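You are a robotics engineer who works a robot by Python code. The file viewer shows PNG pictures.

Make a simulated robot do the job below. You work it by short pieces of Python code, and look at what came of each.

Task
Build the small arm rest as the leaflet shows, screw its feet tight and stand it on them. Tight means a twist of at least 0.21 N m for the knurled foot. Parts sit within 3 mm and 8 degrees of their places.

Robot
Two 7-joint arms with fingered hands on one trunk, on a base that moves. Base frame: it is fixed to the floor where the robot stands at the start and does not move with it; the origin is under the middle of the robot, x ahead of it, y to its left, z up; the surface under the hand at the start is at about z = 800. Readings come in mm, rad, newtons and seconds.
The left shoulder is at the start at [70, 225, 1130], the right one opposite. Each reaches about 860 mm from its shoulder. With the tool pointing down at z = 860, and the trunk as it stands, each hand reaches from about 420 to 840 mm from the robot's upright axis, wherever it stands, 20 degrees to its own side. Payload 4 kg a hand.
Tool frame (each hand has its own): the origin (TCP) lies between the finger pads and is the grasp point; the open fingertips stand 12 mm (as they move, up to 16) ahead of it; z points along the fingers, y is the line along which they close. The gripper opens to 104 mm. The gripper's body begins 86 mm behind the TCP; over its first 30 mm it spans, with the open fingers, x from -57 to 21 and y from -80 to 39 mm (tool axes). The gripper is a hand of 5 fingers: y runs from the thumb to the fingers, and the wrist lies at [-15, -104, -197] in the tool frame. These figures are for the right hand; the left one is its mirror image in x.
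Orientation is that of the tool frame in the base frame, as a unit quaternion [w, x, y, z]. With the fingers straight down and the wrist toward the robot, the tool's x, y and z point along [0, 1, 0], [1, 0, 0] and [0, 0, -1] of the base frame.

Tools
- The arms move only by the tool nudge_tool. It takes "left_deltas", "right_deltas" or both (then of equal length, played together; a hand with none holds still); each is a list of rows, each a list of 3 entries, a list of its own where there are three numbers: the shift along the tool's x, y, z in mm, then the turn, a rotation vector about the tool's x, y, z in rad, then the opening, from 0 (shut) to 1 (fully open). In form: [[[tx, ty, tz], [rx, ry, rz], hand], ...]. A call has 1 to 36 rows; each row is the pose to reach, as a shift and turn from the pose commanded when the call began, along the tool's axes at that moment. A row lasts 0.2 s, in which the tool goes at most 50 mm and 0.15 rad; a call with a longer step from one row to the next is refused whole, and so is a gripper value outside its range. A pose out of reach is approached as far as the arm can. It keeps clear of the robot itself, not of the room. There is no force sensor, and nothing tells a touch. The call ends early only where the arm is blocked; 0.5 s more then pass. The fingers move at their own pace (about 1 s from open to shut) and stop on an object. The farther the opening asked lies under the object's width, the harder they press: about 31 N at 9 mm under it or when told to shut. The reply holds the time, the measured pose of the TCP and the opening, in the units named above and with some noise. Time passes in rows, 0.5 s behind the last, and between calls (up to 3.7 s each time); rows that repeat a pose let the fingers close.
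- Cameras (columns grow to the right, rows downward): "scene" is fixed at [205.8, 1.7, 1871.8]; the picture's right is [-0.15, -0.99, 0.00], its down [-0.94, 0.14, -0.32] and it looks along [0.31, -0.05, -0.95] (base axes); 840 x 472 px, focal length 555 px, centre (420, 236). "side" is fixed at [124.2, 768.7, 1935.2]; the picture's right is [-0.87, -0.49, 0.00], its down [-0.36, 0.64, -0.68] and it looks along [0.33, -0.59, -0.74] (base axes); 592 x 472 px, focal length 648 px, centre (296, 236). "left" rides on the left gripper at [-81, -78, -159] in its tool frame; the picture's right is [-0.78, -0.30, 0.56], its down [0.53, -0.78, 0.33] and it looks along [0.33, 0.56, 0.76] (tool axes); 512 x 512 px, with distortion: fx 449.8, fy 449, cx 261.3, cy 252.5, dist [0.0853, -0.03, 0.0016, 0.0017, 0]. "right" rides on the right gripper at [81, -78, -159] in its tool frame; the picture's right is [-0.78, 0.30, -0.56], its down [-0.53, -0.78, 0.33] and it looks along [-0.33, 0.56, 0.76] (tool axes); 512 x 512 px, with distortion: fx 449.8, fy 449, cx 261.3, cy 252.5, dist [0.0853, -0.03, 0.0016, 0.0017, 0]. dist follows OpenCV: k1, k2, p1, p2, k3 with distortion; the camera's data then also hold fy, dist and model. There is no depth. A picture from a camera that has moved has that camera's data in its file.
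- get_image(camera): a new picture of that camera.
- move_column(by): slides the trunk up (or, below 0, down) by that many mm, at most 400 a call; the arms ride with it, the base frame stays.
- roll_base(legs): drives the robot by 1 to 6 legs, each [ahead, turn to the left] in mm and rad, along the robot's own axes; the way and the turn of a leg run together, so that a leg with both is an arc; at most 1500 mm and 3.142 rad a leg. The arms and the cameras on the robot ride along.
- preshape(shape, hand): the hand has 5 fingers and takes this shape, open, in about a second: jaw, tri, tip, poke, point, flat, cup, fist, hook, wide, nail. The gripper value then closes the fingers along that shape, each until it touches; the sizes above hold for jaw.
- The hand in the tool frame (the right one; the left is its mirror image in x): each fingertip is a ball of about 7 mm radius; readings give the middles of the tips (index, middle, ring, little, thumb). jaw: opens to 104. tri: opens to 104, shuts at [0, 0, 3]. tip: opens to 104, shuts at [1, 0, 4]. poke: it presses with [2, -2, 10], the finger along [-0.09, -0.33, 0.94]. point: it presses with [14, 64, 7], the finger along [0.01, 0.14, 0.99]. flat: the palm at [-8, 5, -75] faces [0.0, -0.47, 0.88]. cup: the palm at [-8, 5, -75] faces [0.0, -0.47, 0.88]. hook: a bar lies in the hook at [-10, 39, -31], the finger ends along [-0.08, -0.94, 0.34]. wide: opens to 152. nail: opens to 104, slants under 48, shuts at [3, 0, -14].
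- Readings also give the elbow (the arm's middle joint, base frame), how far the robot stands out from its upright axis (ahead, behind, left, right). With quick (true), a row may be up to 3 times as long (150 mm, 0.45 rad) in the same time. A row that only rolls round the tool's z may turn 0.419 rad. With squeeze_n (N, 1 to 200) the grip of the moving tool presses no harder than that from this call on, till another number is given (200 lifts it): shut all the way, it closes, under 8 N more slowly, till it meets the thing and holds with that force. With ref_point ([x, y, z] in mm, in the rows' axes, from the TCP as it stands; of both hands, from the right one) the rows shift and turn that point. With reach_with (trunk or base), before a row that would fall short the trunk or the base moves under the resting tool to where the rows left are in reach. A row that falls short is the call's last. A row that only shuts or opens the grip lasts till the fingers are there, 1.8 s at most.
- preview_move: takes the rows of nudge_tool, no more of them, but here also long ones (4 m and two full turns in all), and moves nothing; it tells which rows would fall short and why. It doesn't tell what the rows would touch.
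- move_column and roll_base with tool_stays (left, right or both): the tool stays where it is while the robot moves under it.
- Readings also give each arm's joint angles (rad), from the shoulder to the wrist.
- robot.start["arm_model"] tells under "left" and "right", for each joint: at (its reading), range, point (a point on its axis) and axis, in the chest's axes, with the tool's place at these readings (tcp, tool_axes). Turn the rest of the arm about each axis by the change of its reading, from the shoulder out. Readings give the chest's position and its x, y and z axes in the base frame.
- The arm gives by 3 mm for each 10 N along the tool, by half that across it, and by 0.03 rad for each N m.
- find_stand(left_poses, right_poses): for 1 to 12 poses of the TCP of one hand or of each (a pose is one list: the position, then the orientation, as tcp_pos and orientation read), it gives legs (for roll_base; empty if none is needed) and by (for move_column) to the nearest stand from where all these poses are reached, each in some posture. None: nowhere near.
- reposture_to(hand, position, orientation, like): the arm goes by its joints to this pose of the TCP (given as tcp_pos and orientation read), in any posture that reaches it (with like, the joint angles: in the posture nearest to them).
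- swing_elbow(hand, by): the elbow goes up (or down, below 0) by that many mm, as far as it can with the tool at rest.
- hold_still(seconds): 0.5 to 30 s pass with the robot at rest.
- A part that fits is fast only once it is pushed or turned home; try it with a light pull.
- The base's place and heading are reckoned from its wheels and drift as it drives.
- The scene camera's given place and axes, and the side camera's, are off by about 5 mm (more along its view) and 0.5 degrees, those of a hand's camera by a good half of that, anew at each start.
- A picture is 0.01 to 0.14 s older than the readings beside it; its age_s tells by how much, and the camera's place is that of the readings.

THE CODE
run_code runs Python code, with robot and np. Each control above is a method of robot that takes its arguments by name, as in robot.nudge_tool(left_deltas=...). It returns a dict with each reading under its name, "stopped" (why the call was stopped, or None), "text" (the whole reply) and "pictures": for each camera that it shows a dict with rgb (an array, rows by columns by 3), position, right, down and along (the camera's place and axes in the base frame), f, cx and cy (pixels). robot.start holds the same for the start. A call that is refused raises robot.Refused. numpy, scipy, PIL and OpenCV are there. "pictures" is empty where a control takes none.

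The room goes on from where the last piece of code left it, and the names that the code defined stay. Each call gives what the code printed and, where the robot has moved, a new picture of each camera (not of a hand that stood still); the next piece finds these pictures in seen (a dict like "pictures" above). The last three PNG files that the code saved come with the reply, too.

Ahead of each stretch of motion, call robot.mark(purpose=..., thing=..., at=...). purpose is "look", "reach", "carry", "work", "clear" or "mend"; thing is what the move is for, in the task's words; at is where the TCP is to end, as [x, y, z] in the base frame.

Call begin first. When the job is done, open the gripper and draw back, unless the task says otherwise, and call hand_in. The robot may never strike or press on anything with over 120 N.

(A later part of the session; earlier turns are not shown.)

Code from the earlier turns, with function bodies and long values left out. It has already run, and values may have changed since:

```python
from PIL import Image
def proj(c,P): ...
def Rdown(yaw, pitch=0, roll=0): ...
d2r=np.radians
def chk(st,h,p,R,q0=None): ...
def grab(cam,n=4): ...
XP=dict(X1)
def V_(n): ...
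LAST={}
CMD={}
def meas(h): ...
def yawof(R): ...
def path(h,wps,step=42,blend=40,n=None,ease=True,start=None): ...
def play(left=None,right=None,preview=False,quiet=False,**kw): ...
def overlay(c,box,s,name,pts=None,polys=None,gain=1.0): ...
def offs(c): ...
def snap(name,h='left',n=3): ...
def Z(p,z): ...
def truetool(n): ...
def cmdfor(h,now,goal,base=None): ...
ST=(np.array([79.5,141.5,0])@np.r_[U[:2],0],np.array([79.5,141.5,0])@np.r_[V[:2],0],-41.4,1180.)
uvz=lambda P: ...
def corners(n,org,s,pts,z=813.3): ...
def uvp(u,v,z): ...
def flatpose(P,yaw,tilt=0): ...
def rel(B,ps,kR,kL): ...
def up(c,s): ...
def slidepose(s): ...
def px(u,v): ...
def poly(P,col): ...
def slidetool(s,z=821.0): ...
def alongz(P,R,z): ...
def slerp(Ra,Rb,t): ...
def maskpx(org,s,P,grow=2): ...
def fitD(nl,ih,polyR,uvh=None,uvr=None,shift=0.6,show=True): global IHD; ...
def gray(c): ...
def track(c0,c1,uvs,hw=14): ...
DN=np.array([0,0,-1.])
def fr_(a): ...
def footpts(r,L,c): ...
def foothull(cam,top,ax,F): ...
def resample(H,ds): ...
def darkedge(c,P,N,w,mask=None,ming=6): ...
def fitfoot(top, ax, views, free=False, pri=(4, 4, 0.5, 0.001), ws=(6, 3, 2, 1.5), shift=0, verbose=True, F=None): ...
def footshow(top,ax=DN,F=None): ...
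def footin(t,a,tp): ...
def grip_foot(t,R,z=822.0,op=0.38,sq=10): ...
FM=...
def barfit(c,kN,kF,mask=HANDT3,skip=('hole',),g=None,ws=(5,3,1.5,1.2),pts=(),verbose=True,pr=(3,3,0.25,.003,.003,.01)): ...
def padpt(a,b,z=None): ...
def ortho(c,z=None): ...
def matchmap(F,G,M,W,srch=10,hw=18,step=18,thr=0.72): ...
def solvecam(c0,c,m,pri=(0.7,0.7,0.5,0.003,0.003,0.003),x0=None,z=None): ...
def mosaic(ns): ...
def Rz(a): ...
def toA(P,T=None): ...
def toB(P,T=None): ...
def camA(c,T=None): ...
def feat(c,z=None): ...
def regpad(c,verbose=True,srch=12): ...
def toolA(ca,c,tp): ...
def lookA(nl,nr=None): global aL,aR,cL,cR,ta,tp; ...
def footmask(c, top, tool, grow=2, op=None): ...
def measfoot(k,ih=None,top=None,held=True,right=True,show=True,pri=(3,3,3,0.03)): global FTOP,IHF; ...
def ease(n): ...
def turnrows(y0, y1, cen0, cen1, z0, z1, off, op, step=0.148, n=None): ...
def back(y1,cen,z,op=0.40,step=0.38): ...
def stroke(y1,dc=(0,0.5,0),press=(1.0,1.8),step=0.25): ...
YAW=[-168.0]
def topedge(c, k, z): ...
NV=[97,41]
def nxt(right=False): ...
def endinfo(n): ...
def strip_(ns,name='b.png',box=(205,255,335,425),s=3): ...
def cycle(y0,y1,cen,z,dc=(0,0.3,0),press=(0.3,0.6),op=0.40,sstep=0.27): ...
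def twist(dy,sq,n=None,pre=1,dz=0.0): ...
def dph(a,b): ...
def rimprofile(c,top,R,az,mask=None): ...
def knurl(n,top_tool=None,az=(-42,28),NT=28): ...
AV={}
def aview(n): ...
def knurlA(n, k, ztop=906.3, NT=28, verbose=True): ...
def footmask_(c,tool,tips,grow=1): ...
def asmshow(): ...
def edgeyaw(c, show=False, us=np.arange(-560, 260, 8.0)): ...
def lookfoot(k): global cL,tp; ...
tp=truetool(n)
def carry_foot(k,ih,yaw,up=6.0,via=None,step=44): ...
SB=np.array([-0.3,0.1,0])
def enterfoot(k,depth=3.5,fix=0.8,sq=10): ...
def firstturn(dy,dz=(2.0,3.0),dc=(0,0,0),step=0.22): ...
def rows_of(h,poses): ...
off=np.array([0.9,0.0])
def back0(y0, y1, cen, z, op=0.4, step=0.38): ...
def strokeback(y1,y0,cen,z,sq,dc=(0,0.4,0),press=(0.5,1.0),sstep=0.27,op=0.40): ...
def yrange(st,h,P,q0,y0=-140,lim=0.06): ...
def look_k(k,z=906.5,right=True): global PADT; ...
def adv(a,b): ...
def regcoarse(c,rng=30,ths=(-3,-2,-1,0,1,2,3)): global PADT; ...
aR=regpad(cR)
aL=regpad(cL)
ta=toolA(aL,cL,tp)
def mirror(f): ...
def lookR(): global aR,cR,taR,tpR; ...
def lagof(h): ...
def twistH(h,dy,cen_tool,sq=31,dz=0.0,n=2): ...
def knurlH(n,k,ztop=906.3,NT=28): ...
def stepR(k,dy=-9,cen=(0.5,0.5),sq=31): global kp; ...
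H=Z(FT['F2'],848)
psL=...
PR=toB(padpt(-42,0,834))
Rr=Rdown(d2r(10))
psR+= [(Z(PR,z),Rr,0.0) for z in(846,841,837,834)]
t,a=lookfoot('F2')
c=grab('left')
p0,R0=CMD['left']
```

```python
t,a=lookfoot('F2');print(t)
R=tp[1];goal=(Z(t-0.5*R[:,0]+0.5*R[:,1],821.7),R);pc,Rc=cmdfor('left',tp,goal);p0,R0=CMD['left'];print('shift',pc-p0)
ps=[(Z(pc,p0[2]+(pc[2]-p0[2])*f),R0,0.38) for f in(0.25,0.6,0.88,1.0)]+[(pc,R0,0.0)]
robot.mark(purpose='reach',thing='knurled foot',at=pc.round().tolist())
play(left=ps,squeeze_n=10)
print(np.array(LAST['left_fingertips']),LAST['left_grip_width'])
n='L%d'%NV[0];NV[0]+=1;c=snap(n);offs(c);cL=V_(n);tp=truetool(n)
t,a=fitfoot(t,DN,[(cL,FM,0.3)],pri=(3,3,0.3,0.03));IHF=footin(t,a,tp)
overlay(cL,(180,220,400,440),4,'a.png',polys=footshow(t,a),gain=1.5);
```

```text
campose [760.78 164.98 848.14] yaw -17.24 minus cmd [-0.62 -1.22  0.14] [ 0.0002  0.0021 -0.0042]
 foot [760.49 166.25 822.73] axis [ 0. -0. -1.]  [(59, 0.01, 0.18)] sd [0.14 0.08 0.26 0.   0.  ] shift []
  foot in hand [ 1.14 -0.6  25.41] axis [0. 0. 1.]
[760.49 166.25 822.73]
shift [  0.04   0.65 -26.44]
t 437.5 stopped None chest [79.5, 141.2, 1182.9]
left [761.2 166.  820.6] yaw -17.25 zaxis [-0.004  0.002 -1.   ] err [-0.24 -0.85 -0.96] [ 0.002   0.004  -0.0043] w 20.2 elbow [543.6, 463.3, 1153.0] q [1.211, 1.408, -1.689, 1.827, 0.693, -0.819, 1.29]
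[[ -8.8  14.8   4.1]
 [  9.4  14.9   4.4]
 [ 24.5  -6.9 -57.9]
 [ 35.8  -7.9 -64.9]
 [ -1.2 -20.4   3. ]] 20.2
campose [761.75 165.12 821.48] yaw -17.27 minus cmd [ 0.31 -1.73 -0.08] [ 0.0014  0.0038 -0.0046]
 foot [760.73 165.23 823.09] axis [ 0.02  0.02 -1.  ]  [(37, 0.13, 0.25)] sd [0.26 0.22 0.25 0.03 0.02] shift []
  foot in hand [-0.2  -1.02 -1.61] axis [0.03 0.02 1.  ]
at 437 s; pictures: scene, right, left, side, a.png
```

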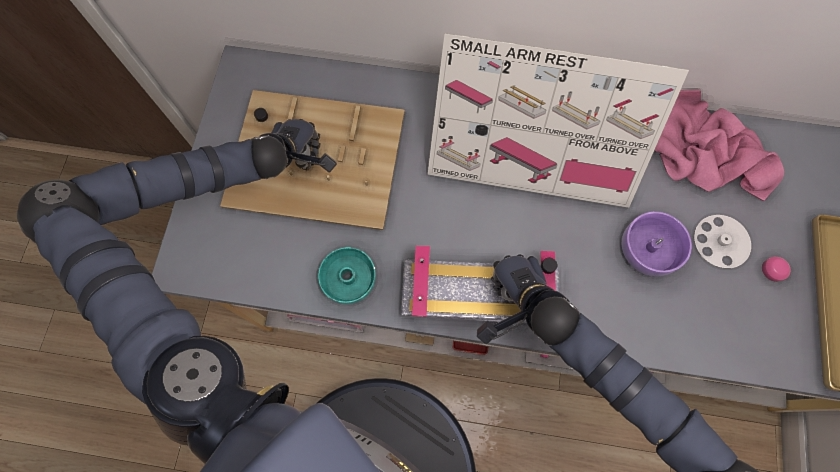

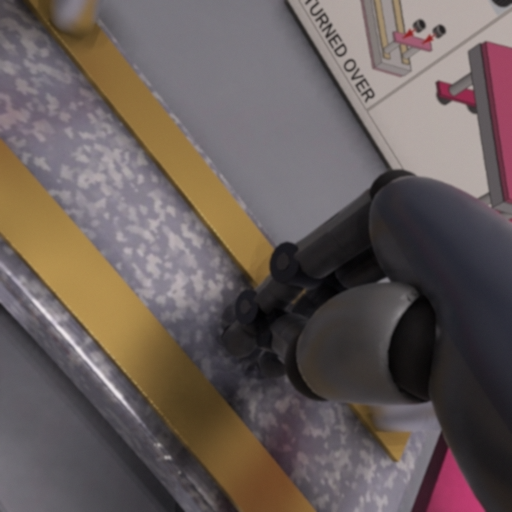

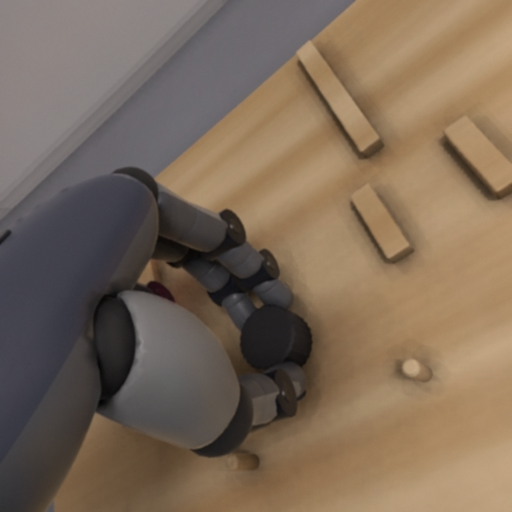

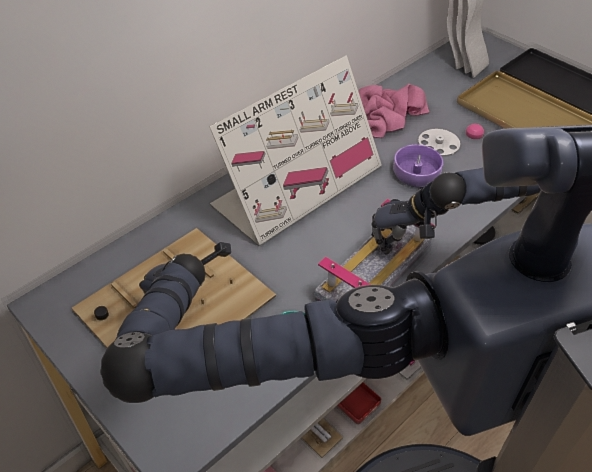

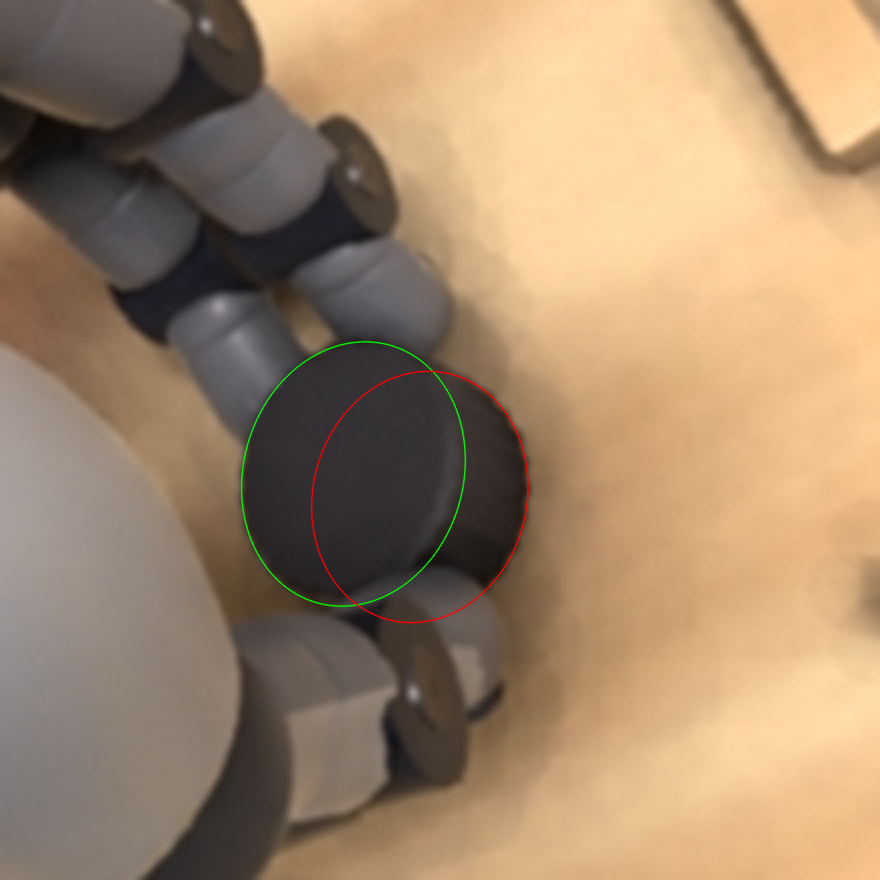

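```python
n=lookR();print(np.round(aR['T'][:2],1),np.degrees(aR['T'][2]))
qL=np.array(LAST['left_joint angles'])
IH0=(np.array([-0.2,-1.0,-2.0]),np.array([0,0,1.]))
ps,ph=carry_foot('PFL',IH0,10,up=6,via=[(uvp(230,630,915),-10)])
print(ph,len(ps))
for p in ps: print(p[0].round(),round(yawof(p[1])))
play(left=ps,preview=True)
q=qL
for p in ps:
    e,q,mg,el=chk(ST,'left',p[0],p[1],q)
print(e,q.round(2),mg.round(2),el.round())
print(yrange(ST,'left',ph,q,y0=10))
```

```text
pad by right n 103 rms 0.07 shift [ 3.93 35.07  1.25] turn -3.15 deg at look point [ 4.87 34.85  1.25]
[ 3.9 35.1] -3.150629313786137
[488.33 -33.02 919.27] 11
[761. 167. 845.] -17
[745. 143. 871.] -16
[722. 110. 884.] -14
[699.  78. 898.] -12
[675.  46. 911.] -10
[640.  26. 920.] -7
[601.  13. 926.] -2
[561.   0. 933.] 3
[522. -13. 939.] 7
[493. -26. 934.] 10
[488. -33. 919.] 10
11 rows: every row is in reach
left fingertips at the last pose, as now bent (base frame): [[506.0, -40.0, 915.0], [501.0, -22.0, 915.0], [477.0, -10.0, 978.0], [474.0, 0.0, 984.0], [469.0, -37.0, 916.0]]
2.6994028881680456e-13 [ 1.8   0.45 -2.03  2.21  1.22 -1.73  2.66] [1.17 0.85 0.54 0.3  1.64 0.27 0.34] [ 589.  160. 1240.]
[(30, 6, 0.3), (-240, 5, 0.1)]
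at 437 s; pictures: scene, side
```

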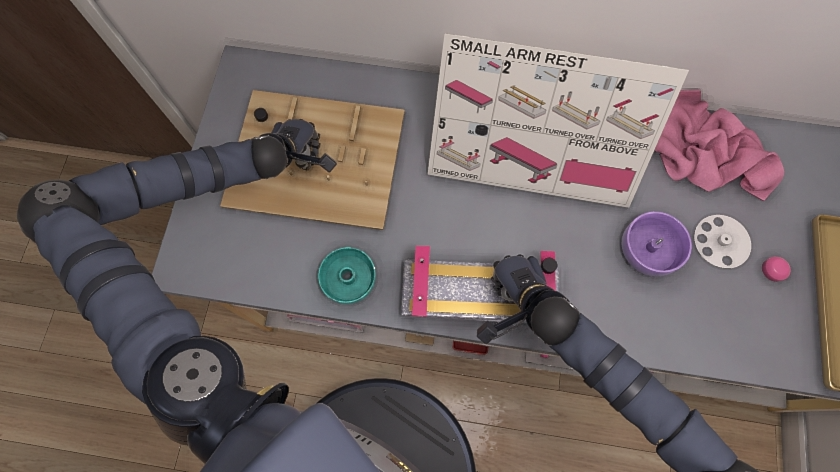

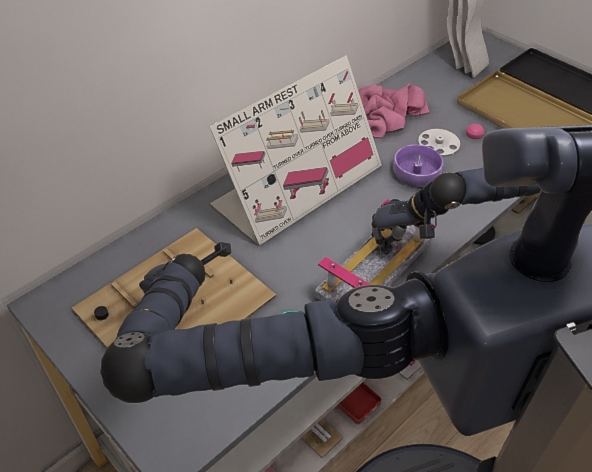

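```python
PADT=aR['T'].copy()
ps,ph=carry_foot('PFL',IH0,10,up=6,via=[(uvp(230,630,915),-10)],step=40)
robot.mark(purpose='carry',thing='knurled foot',at=ph.round().tolist())
play(left=ps,squeeze_n=10)
print(np.array(LAST['left_fingertips']),LAST['left_grip_width'])
IHF=IH0;nxt()
```

```text
t 440.4 stopped None chest [78.9, 142.2, 1184.0]
left [487.4 -32.9 919.3] yaw 10.14 zaxis [ 0.002 -0.001 -1.   ] err [-0.26 -0.82  0.03] [-0.0013 -0.0015  0.0024] w 19.5 elbow [599.4, 170.9, 1191.1] q [1.609, 0.499, -1.855, 2.206, 1.112, -1.897, 2.601]
[[ -8.8  14.8   4.1]
 [  8.5  13.6   3.2]
 [ 25.4  -4.2 -65.9]
 [ 36.8  -5.4 -71.2]
 [ -0.1 -18.6   2.5]] 19.5
  pad by left n 52 rms 0.11 shift [ 4.9  34.64  0.18] turn -3.02 deg at look point [ 9.25 33.96  0.18]
at 440 s; pictures: scene, left, side
```

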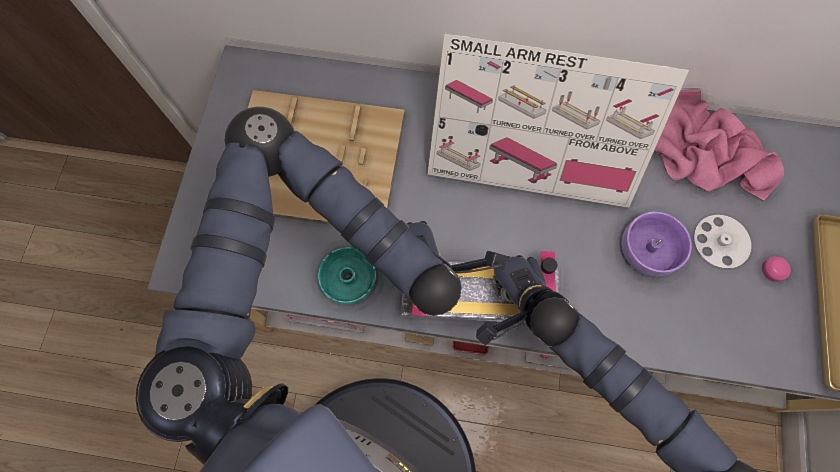

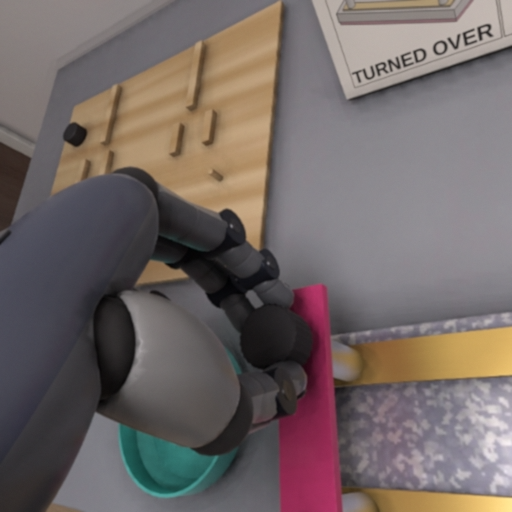

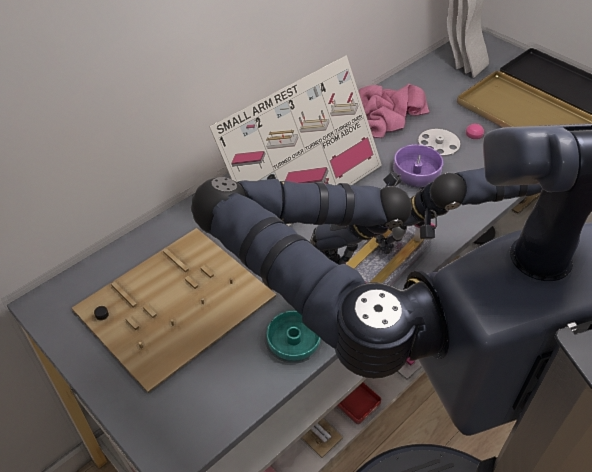

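```python
PADT=aL['T'].copy()
IHF=(np.array([-0.2,-1.0,-2.2]),np.array([0,0,1.]))
t,a=measfoot('PFL',right=False,pri=(3,3,0.3,0.05));print(IHF,SB)
```

```text
foot [475.93 -66.25 921.23] axis [-0.04  0.07 -1.  ]  [(29, -0.02, 0.25)] sd [0.28 0.27 0.23 0.03 0.02] shift []
  foot in hand [-1.03 -0.53 -2.15] axis [ 0.08 -0.02  1.  ]
  bottom centre minus stud tip [-1.53 -0.57  6.01]  gap to bar 14.23
(array([-1.03, -0.53, -2.15]), array([ 0.08, -0.02,  1.  ])) [-0.3  0.1  0. ]
at 440 s; pictures: a.png
```

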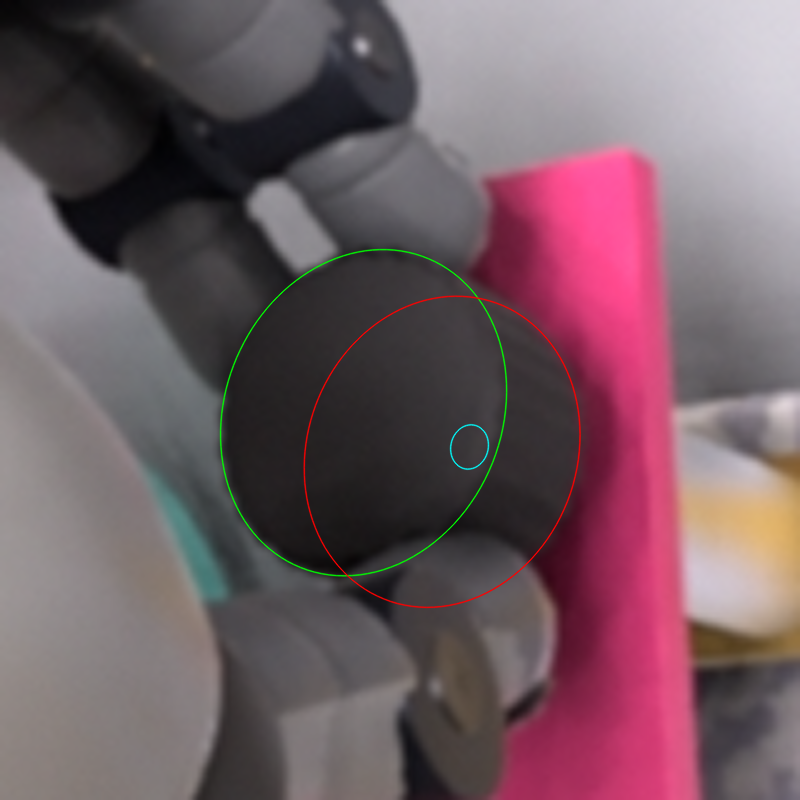

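```python
robot.mark(purpose='carry',thing='knurled foot',at=(toB(XP['PFL_top'])+[0,0,10.5]).round().tolist())
enterfoot('PFL',3.5)
print(np.array(LAST['left_fingertips'])[[0,1,4]],LAST['left_grip_width'])
nxt();ih=IHF;t,a=measfoot('PFL',right=False,pri=(3,3,0.3,0.05));print(ih,IHF,tp[0]-CMD['left'][0])
```

```text
t 441.8 stopped None chest [78.6, 142.6, 1183.5]
left [486.9 -32.7 909.3] yaw 10.09 zaxis [ 0.026 -0.053 -0.998] err [-1.64 -1.98 -0.47] [0.0013 0.0014 0.0011] w 19.0 elbow [596.5, 171.5, 1201.7] q [1.653, 0.497, -1.944, 2.241, 1.07, -1.833, 2.679]
[[ -8.8  14.8   4.1]
 [  9.   13.9   4.2]
 [ -0.1 -18.6   2.5]] 19.0
  pad by left n 52 rms 0.10 shift [ 4.39 35.06  0.24] turn -2.96 deg at look point [ 8.52 34.41  0.24]
 foot [475.97 -65.57 912.08] axis [ 0.02  0.01 -1.  ]  [(26, 0.21, 0.77)] sd [0.37 0.32 0.29 0.04 0.03] shift []
  foot in hand [-1.71 -1.9  -2.35] axis [0.06 0.   1.  ]
  bottom centre minus stud tip [-0.61 -0.84 -3.19]  gap to bar 5.08
(array([-1.03, -0.53, -2.15]), array([ 0.08, -0.02,  1.  ])) (array([-1.71, -1.9 , -2.35]), array([0.06, 0.  , 1.  ])) [-1.   -0.59  0.15]
at 442 s; pictures: scene, left, side, a.png
```

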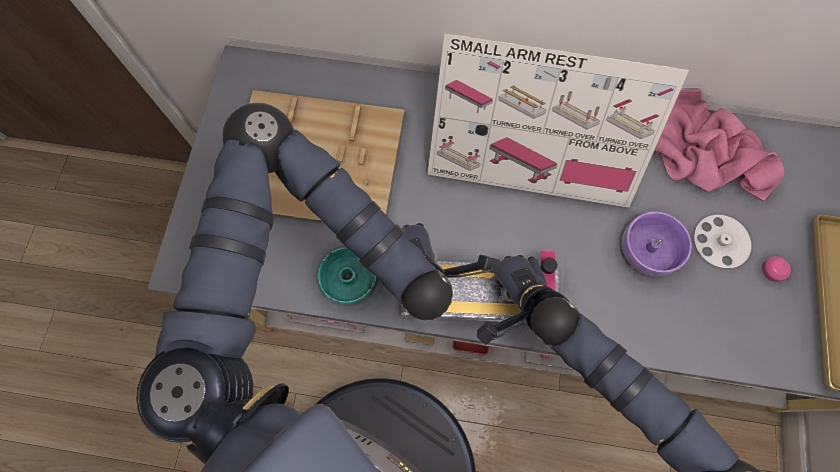

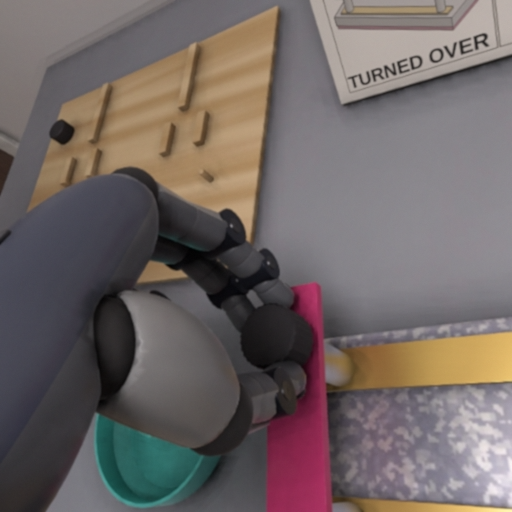

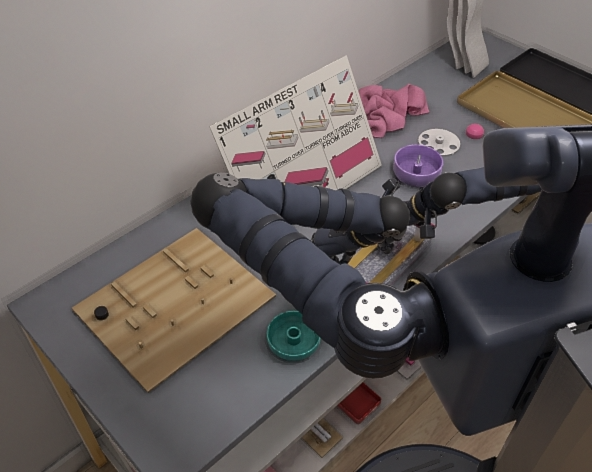

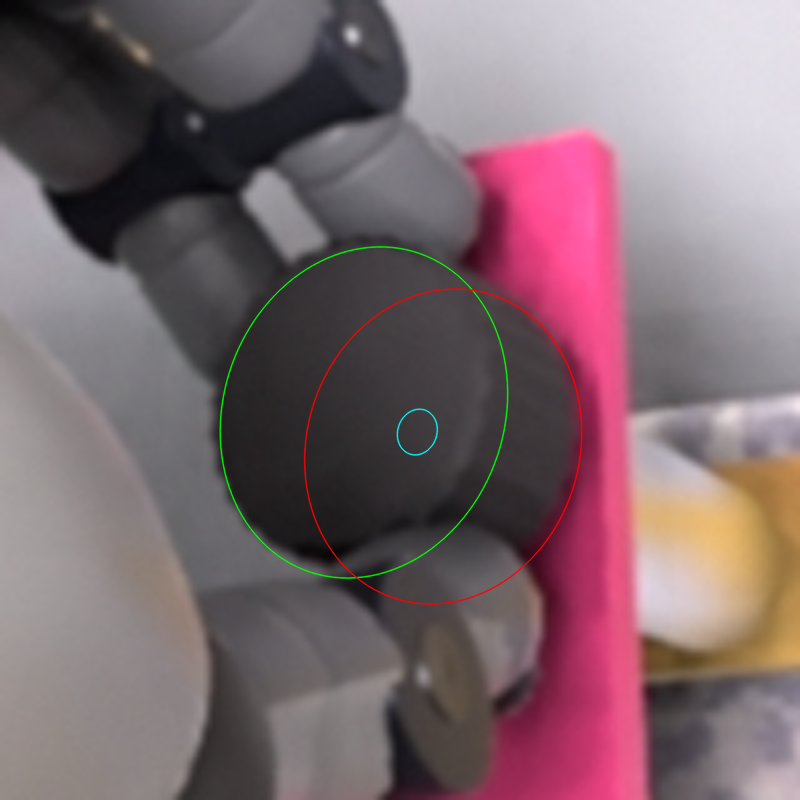

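```python
ims=[]
for top,pr in((ta[0]+ta[1]@np.array([0.3,0,-2.6]),(2,2,1.0,0.03)),(Z(XP['PFL_top'],912.5),(0.3,0.3,2.0,0.03))):
    t,a=fitfoot(top,DN,[(aL,FM,0.3)],pri=pr,ws=(4,3,2,1.5));footin(t,a,ta);print(t+16.1*a-XP['PFL_top'])
    u=proj(aL,t)[0].astype(int);ims.append(overlay(aL,(220,280,340,400),6,None,polys=footshow(t,a),gain=2.0))
Image.fromarray(np.hstack(ims)).save('a.png')
```

```text
 foot [477.06 -65.2  912.61] axis [-0.  0. -1.]  [(26, 0.02, 0.27)] sd [0.22 0.28 0.37 0.02 0.02] shift []
  foot in hand [-1.63 -0.75 -2.87] axis [ 0.06 -0.02  1.  ]
[ 0.15 -0.54 -2.66]
 foot [477.11 -65.01 912.31] axis [ 0. -0. -1.]  [(26, 0.03, 0.28)] sd [0.16 0.2  0.33 0.02 0.01] shift []
  foot in hand [-1.43 -0.67 -2.57] axis [ 0.06 -0.01  1.  ]
[ 0.3  -0.41 -2.97]
at 442 s; pictures: a.png
```

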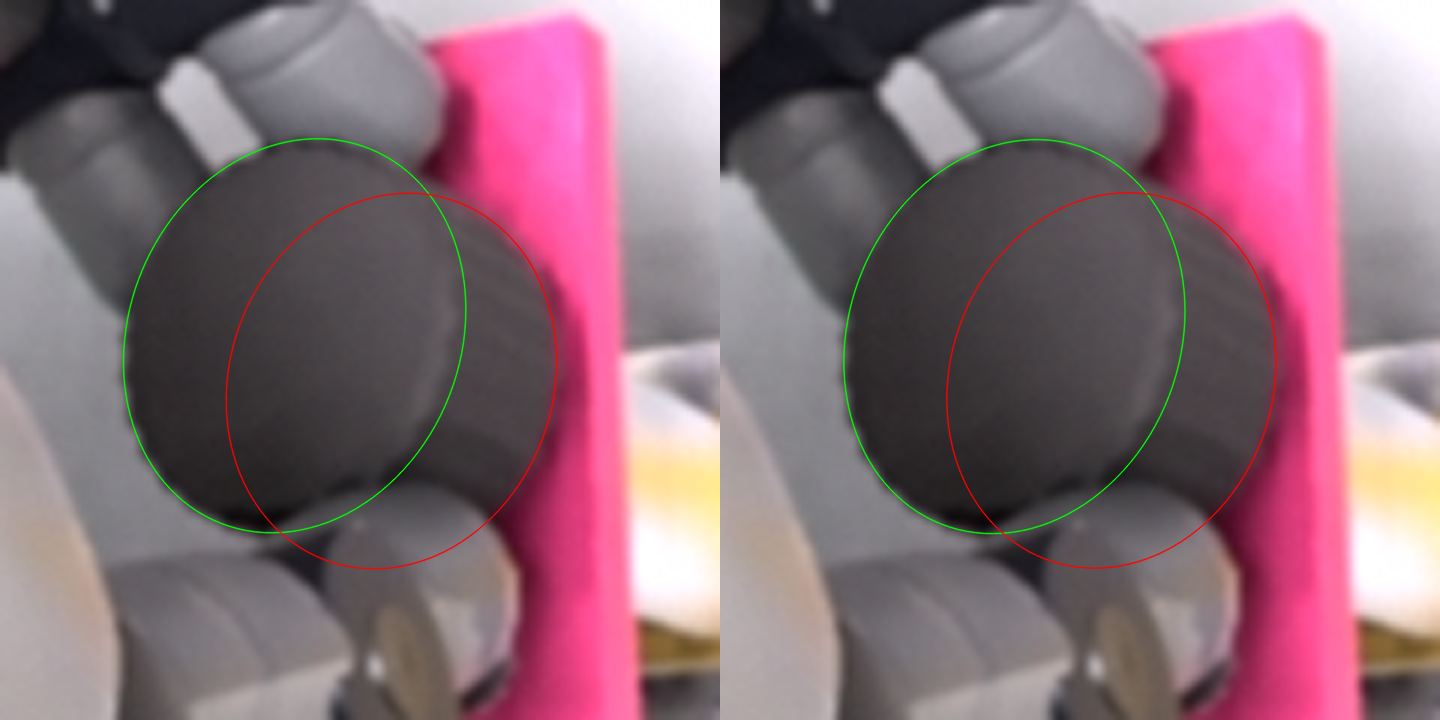

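```python
IHF=(np.array([-1.4,-0.7,-2.5]),np.array([0.06,-0.015,0.998]))
ps,c0=firstturn(-280,dz=(2.2,3.2),dc=(-0.3,0.5,0));print(len(ps),c0,toB(XP['PFL_top']))
r=play(left=ps,preview=True)
print(off)
```

```text
25 [488.04 -32.06 904.33] [487.44 -32.76 899.17]
25 rows: every row is in reach
left fingertips at the last pose, as now bent (base frame): [[496.0, -16.0, 903.0], [478.0, -18.0, 902.0], [458.0, -38.0, 971.0], [445.0, -38.0, 975.0], [486.0, -51.0, 903.0]]
[0.9 0. ]
at 442 s; pictures: scene, side
```

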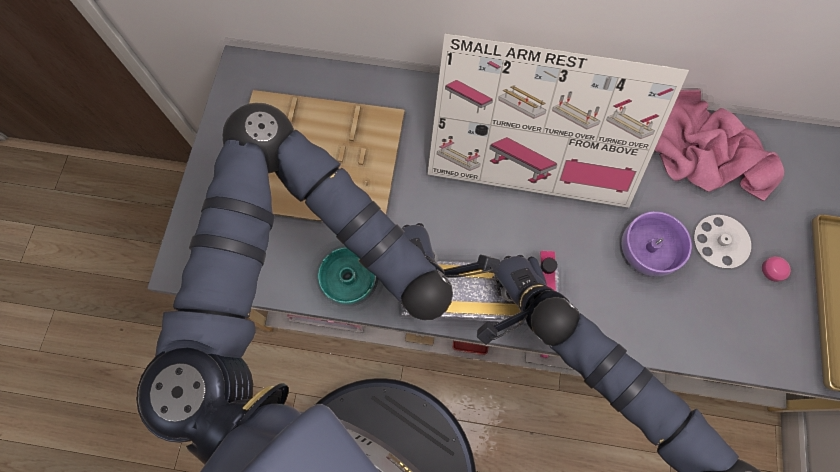

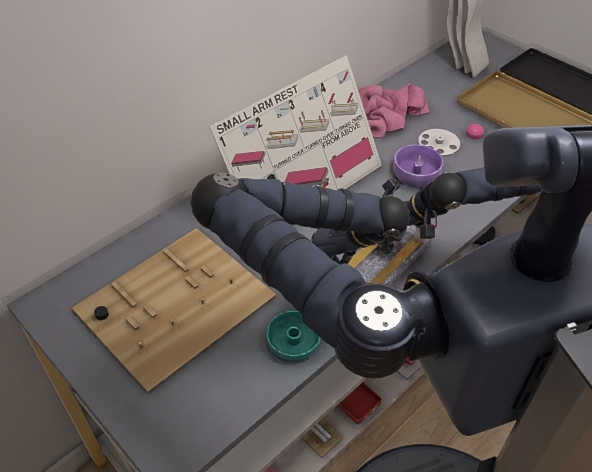

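```python
ps,c0=firstturn(-275,dz=(2.2,3.2),dc=(-0.2,0.3,0))
robot.mark(purpose='work',thing='knurled foot',at=ps[-1][0].round().tolist())
play(left=ps,squeeze_n=10);YAW[0]=-265
n=nxt();endinfo(n);t,a=measfoot('PFL',top=Z(XP['PFL_top'],910.0),right=False,pri=(0.4,0.4,2,0.02));print(tp[0]-CMD['left'][0])
```

```text
t 447.1 stopped None chest [78.2, 142.3, 1179.8]
left [486.7 -31.8 907.4] yaw 95.07 zaxis [ 0.055  0.022 -0.998] err [ 0.15 -0.65  0.83] [-0.0001  0.0015  0.0008] w 19.4 elbow [580.0, 128.9, 1200.9] q [1.658, 0.36, -1.929, 1.688, 1.915, -1.836, -2.588]
  pad by left n 14 rms 0.09 shift [ 4.67 35.88  0.25] turn -3.51 deg at look point [ 8.85 35.17  0.25]
   L140 yaw cmd 95.03  by camera 95.04  on pad 98.55 tips [[-8.6, 14.6, 3.5], [9.0, 13.9, 4.2], [0.2, -19.9, 3.1]] z 906.44
 foot [476.78 -65.02 910.81] axis [ 0.01  0.   -1.  ]  [(19, 0.05, 0.41)] sd [0.31 0.22 0.5  0.01 0.02] shift []
  foot in hand [-2.34 -1.18 -4.26] axis [ 0.05 -0.02  1.  ]
  bottom centre minus stud tip [ 0.11 -0.38 -4.46]  gap to bar 3.81
[-0.69 -0.17  0.1 ]
at 448 s; pictures: scene, left, side, a.png
```

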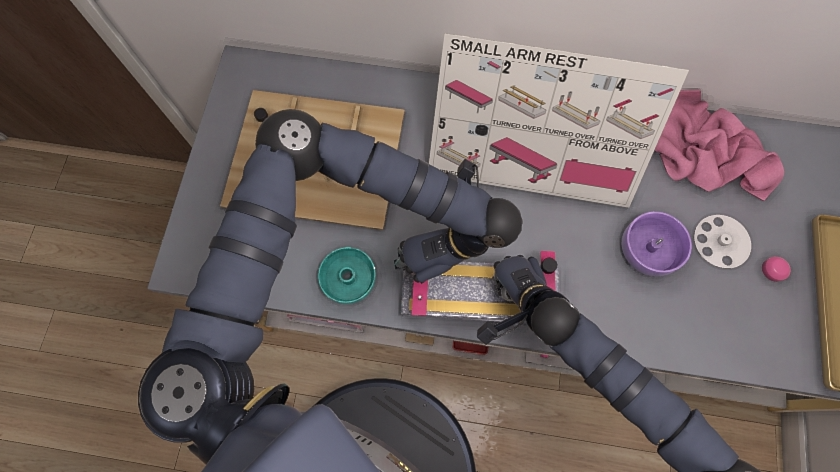

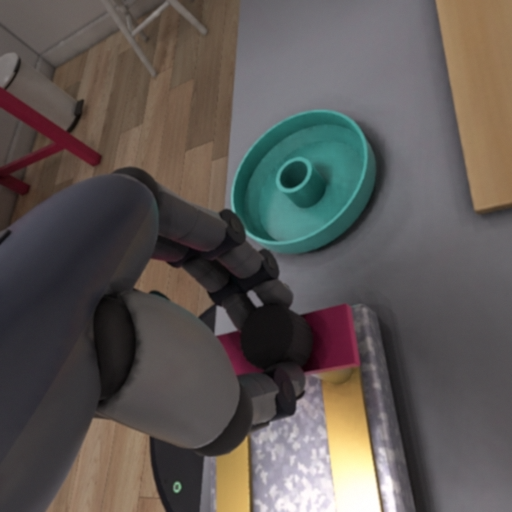

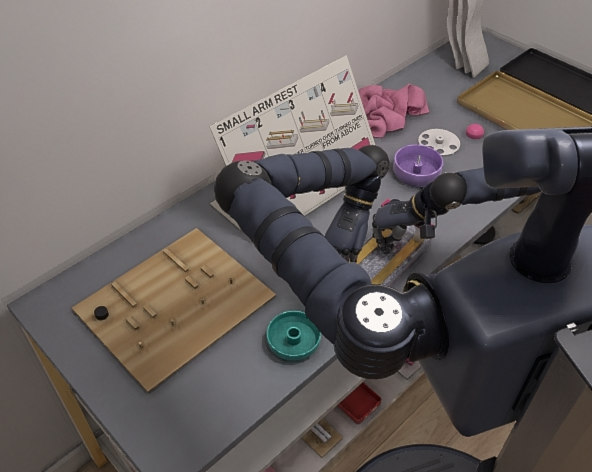

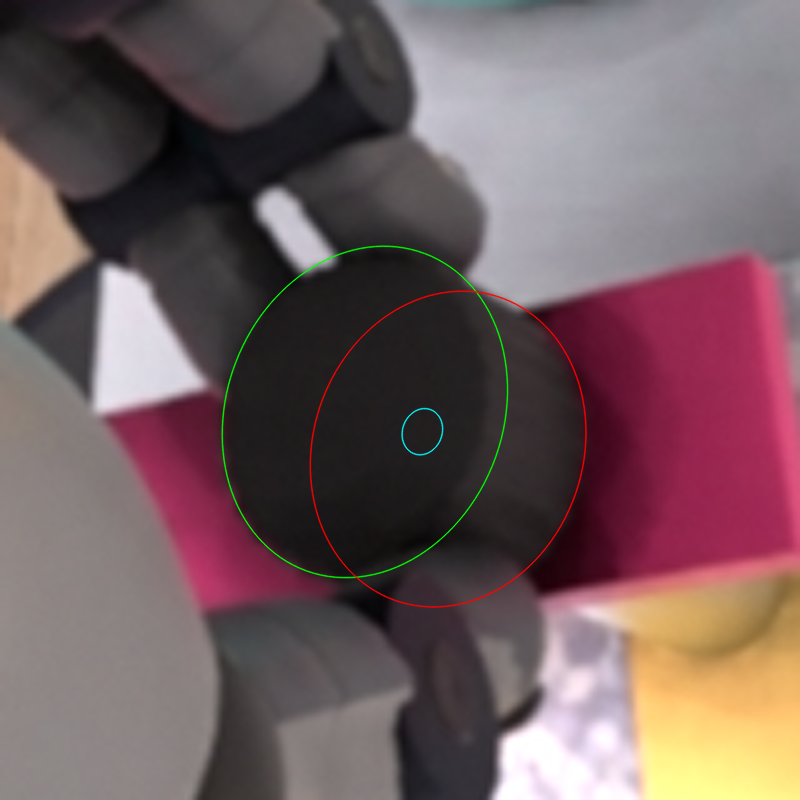

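```python
PADT=np.array([4.6,34.9,d2r(-3.1)])
cen=toB(XP['PFL_top'])[:2]+[0.5,0.7]
ps=back0(-265,10,cen,907.5);print(len(ps))
play(left=ps,squeeze_n=9,quiet=True)
n=nxt();endinfo(n);t,a=measfoot('PFL',top=Z(XP['PFL_top'],910.0),held=False,right=False,pri=(0.3,0.3,2,0.01));print(tp[0]-CMD['left'][0])
```

```text
16
  pad by left n 54 rms 0.10 shift [ 4.98 35.38  0.25] turn -3.25 deg at look point [ 9.59 34.63  0.25]
   L141 yaw cmd 10.00  by camera 9.82  on pad 13.08 tips [[-8.7, 28.3, 3.8], [8.5, 27.5, 4.1], [0.3, -29.6, 3.1]] z 907.53
 foot [476.43 -64.83 909.28] axis [-0. -0. -1.]  [(64, 0.11, 0.24)] sd [0.12 0.18 0.28 0.01 0.01] shift []
  foot in hand [ 0.93 -0.11 -1.75] axis [ 0.01 -0.    1.  ]
  bottom centre minus stud tip [-0.44 -0.22 -6.  ]  gap to bar 2.28
[-0.15 -0.58  0.29]
at 455 s; pictures: scene, left, side, a.png
```

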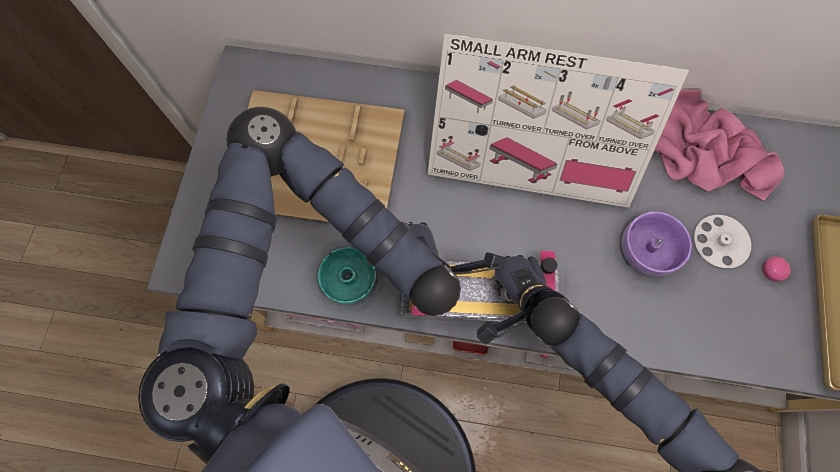

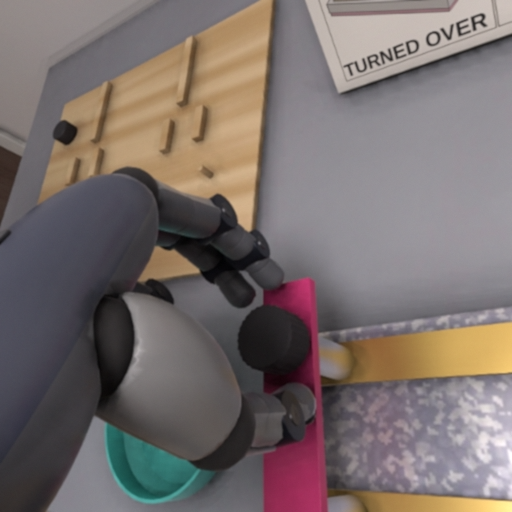

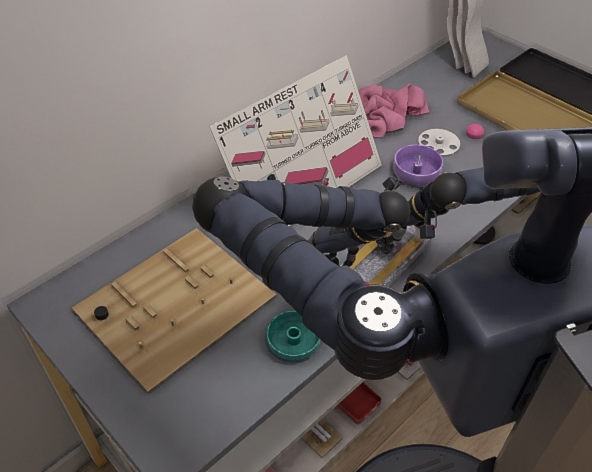

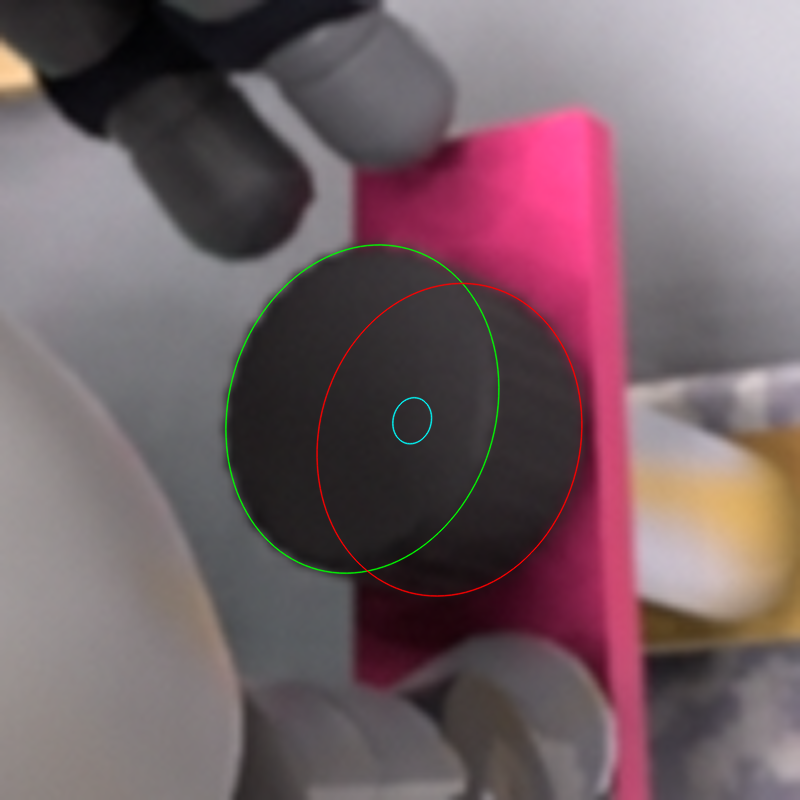

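```python
def sb(y1,y0,z,sq=9,**kw):
    y=YAW[0];keep=CMD['left']
    try: return strokeback(y1,y0,cen,z,sq,**kw)
    except ValueError as e:
        YAW[0]=y;CMD['left']=keep;raise
def hfoot(k,z):
    n=nxt();endinfo(n);AV[n]=(aL,ta);t,a=measfoot(k,top=Z(XP[k+'_top'],z),held=False,right=False,pri=(0.3,0.3,2,0.01));print('   err',tp[0]-CMD['left'][0],'right',meas('right')[0]-CMD['right'][0]);return n
for z in(906.9,906.2):
    r=sb(-270,10,z,dc=(0,-0.2,0),sstep=0.29)
    if r['stopped']: break
    hfoot('PFL',z+1.7)
```

```text
pad by left n 54 rms 0.10 shift [ 6.04 35.41  0.08] turn -3.45 deg at look point [10.91 34.61  0.08]
   L142 yaw cmd 10.00  by camera 9.80  on pad 13.24 tips [[-8.7, 28.3, 3.8], [7.3, 26.6, 3.8], [-0.5, -28.9, 3.3]] z 906.71
 foot [476.51 -64.92 908.4 ] axis [-0.01  0.   -1.  ]  [(60, 0.12, 0.26)] sd [0.12 0.18 0.28 0.01 0.01] shift []
  foot in hand [ 0.72  1.1  -1.69] axis [ 0.01 -0.    1.  ]
  bottom centre minus stud tip [-0.43 -0.27 -6.87]  gap to bar 1.40
   err [ 0.1  -0.83 -0.11] right [1.87 1.16 6.6 ]
  pad by left n 55 rms 0.11 shift [ 4.92 35.35  0.57] turn -3.40 deg at look point [ 9.76 34.54  0.57]
   L143 yaw cmd 10.00  by camera 10.03  on pad 13.43 tips [[-8.7, 28.3, 3.8], [9.2, 27.2, 3.7], [-0.2, -29.0, 2.6]] z 906.01
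 foot [476.47 -64.93 907.9 ] axis [-0.  0. -1.]  [(67, 0.23, 0.31)] sd [0.12 0.18 0.29 0.01 0.01] shift []
  foot in hand [ 0.08 -0.02 -1.89] axis [ 0.01 -0.01  1.  ]
  bottom centre minus stud tip [-0.44 -0.3  -7.37]  gap to bar 0.90
   err [-0.14 -0.05  0.41] right [1.97 2.36 6.  ]
at 477 s; pictures: scene, side, a.png
```

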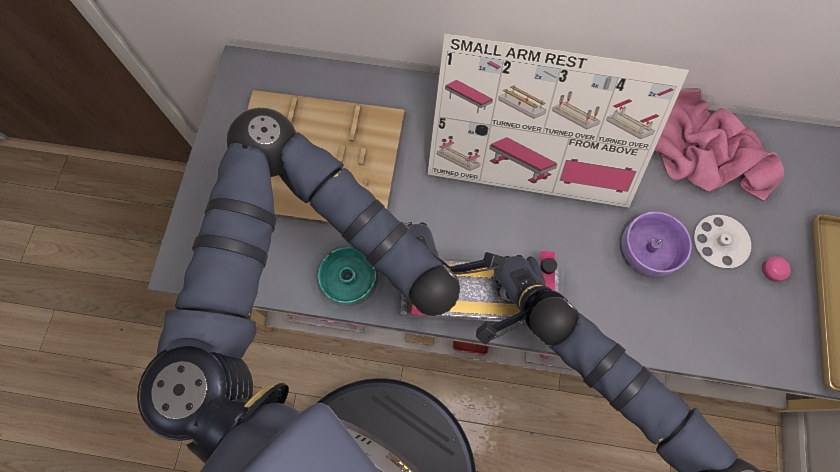

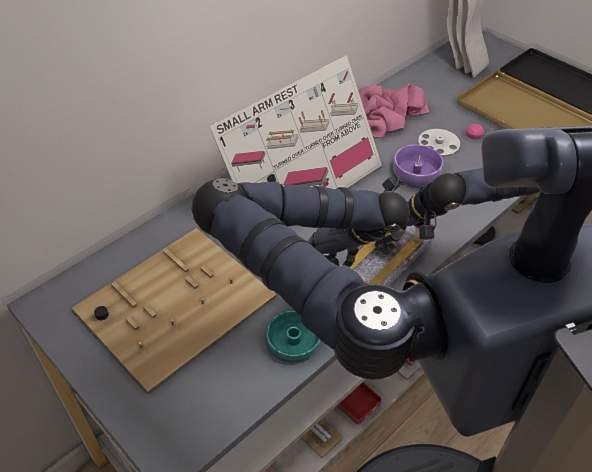

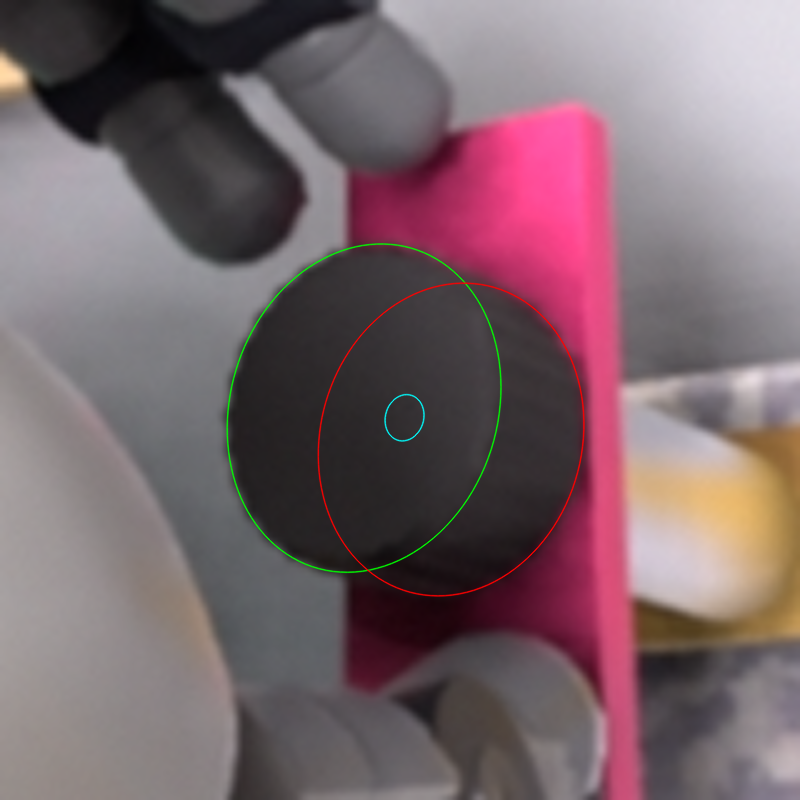

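```python
r=sb(-270,10,905.4,dc=(0,-0.2,0),sstep=0.29)
hfoot('PFL',907.0)
for n in ['L141','L142','L143','L144']:
    if n in AV: knurlA(n,'PFL',{'L141':909.3,'L142':908.5,'L143':907.8,'L144':907.0}[n])
```

```text
pad by left n 55 rms 0.12 shift [ 6.97 36.12  0.42] turn -3.66 deg at look point [12.1  35.26  0.42]
   L144 yaw cmd 10.00  by camera 10.07  on pad 13.73 tips [[-8.7, 28.3, 3.8], [7.6, 28.3, 4.0], [-0.2, -29.0, 2.6]] z 905.79
 foot [476.33 -64.86 907.31] axis [-0.01  0.   -1.  ]  [(68, 0.14, 0.29)] sd [0.12 0.18 0.3  0.01 0.01] shift []
  foot in hand [ 0.18  2.41 -1.52] axis [ 0.01 -0.    1.  ]
  bottom centre minus stud tip [-0.6  -0.2  -7.96]  gap to bar 0.31
   err [-0.13  0.03  0.83] right [1.17 1.56 7.  ]
   L142 hand on pad 13.2 knurl [(2.6, 0.13, 188), (3.6, 0.07, 131)] foot in hand [ 0.7  1.  -1.8] off stud [-0.44 -0.36]
   L143 hand on pad 13.4 knurl [(3.0, 0.15, 239), (2.9, 0.09, 159)] foot in hand [ 0.1 -0.  -1.8] off stud [-0.37 -0.27]
   L144 hand on pad 13.7 knurl [(12.5, 0.13, 191), (12.2, 0.1, 213)] foot in hand [ 0.3  2.5 -1.2] off stud [-0.46 -0.07]
at 487 s; pictures: scene, side, a.png
```

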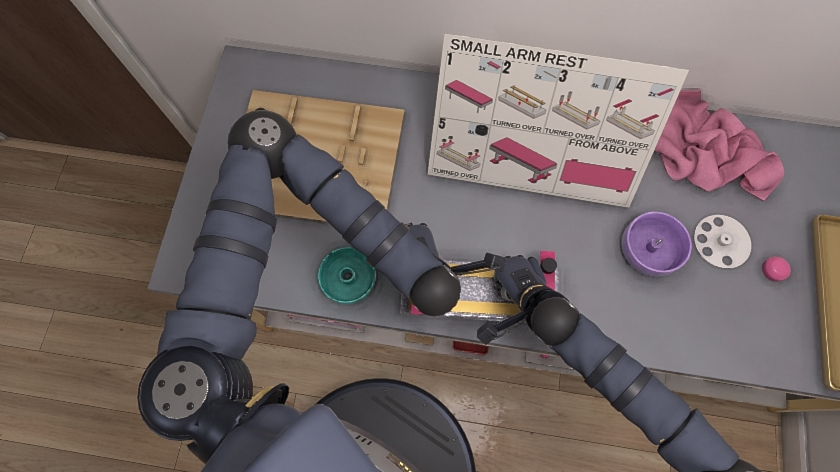

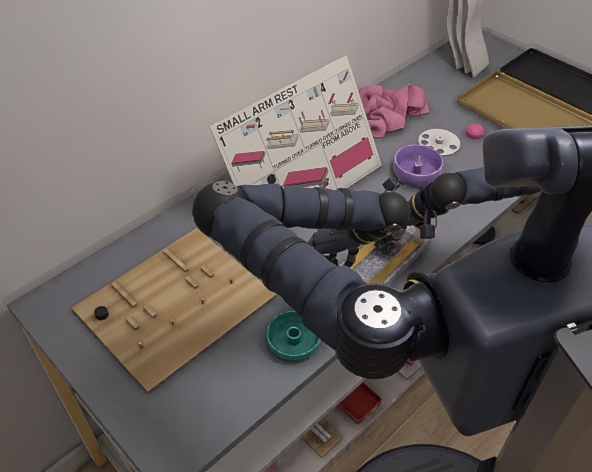

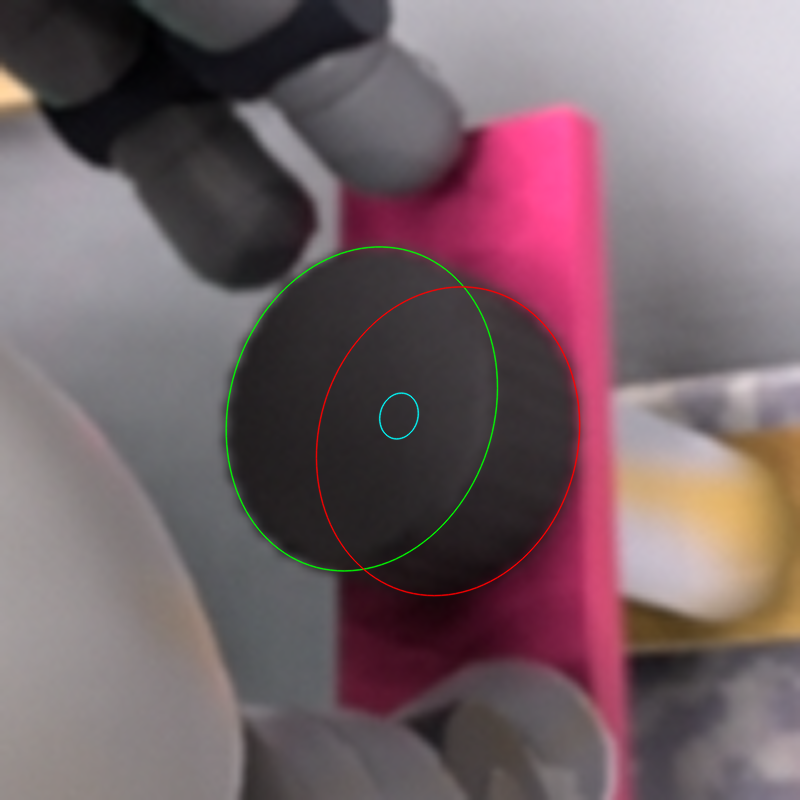

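```python
PADT=aL['T'].copy();cen=toB(XP['PFL_top']+SB)[:2]+[0.3,0.4];print(cen)
p0,R0=CMD['left'];pn=Z(cen,905.3)-R0@np.r_[off,0]
keep=CMD['left'];CMD['left']=(pn,R0);ps=[(pn,R0,0.40)]+stroke(-255,dc=(0,-0.2,0),press=(0.4,0.8),step=0.3);CMD['left']=ps[-1][:2];ps+=back(10,cen,905.0,0.40);CMD['left']=keep;print(len(ps))
r=play(left=ps,squeeze_n=9,quiet=True)
n=hfoot('PFL',906.5);knurlA(n,'PFL',906.4)
```

```text
[490.71 -31.39]
34
  pad by left n 55 rms 0.11 shift [ 7.24 36.06  0.55] turn -4.22 deg at look point [13.16 35.04  0.55]
   L145 yaw cmd 10.00  by camera 9.71  on pad 13.93 tips [[-8.7, 28.3, 3.8], [8.2, 28.3, 3.5], [-0.2, -29.0, 2.6]] z 905.31
 foot [476.44 -64.83 906.48] axis [ 0. -0. -1.]  [(76, 0.11, 0.2)] sd [0.12 0.18 0.29 0.01 0.01] shift []
  foot in hand [ 0.92  0.54 -1.17] axis [ 0.01 -0.    1.  ]
  bottom centre minus stud tip [-0.41 -0.23 -8.8 ]  gap to bar -0.52
   err [ 0.33 -1.45  0.89] right [1.47 1.66 6.8 ]
   L145 hand on pad 13.9 knurl [(7.5, 0.13, 251), (7.0, 0.13, 218)] foot in hand [ 0.9  0.5 -1.1] off stud [-0.42 -0.2 ]
at 497 s; pictures: scene, left, side, a.png
```

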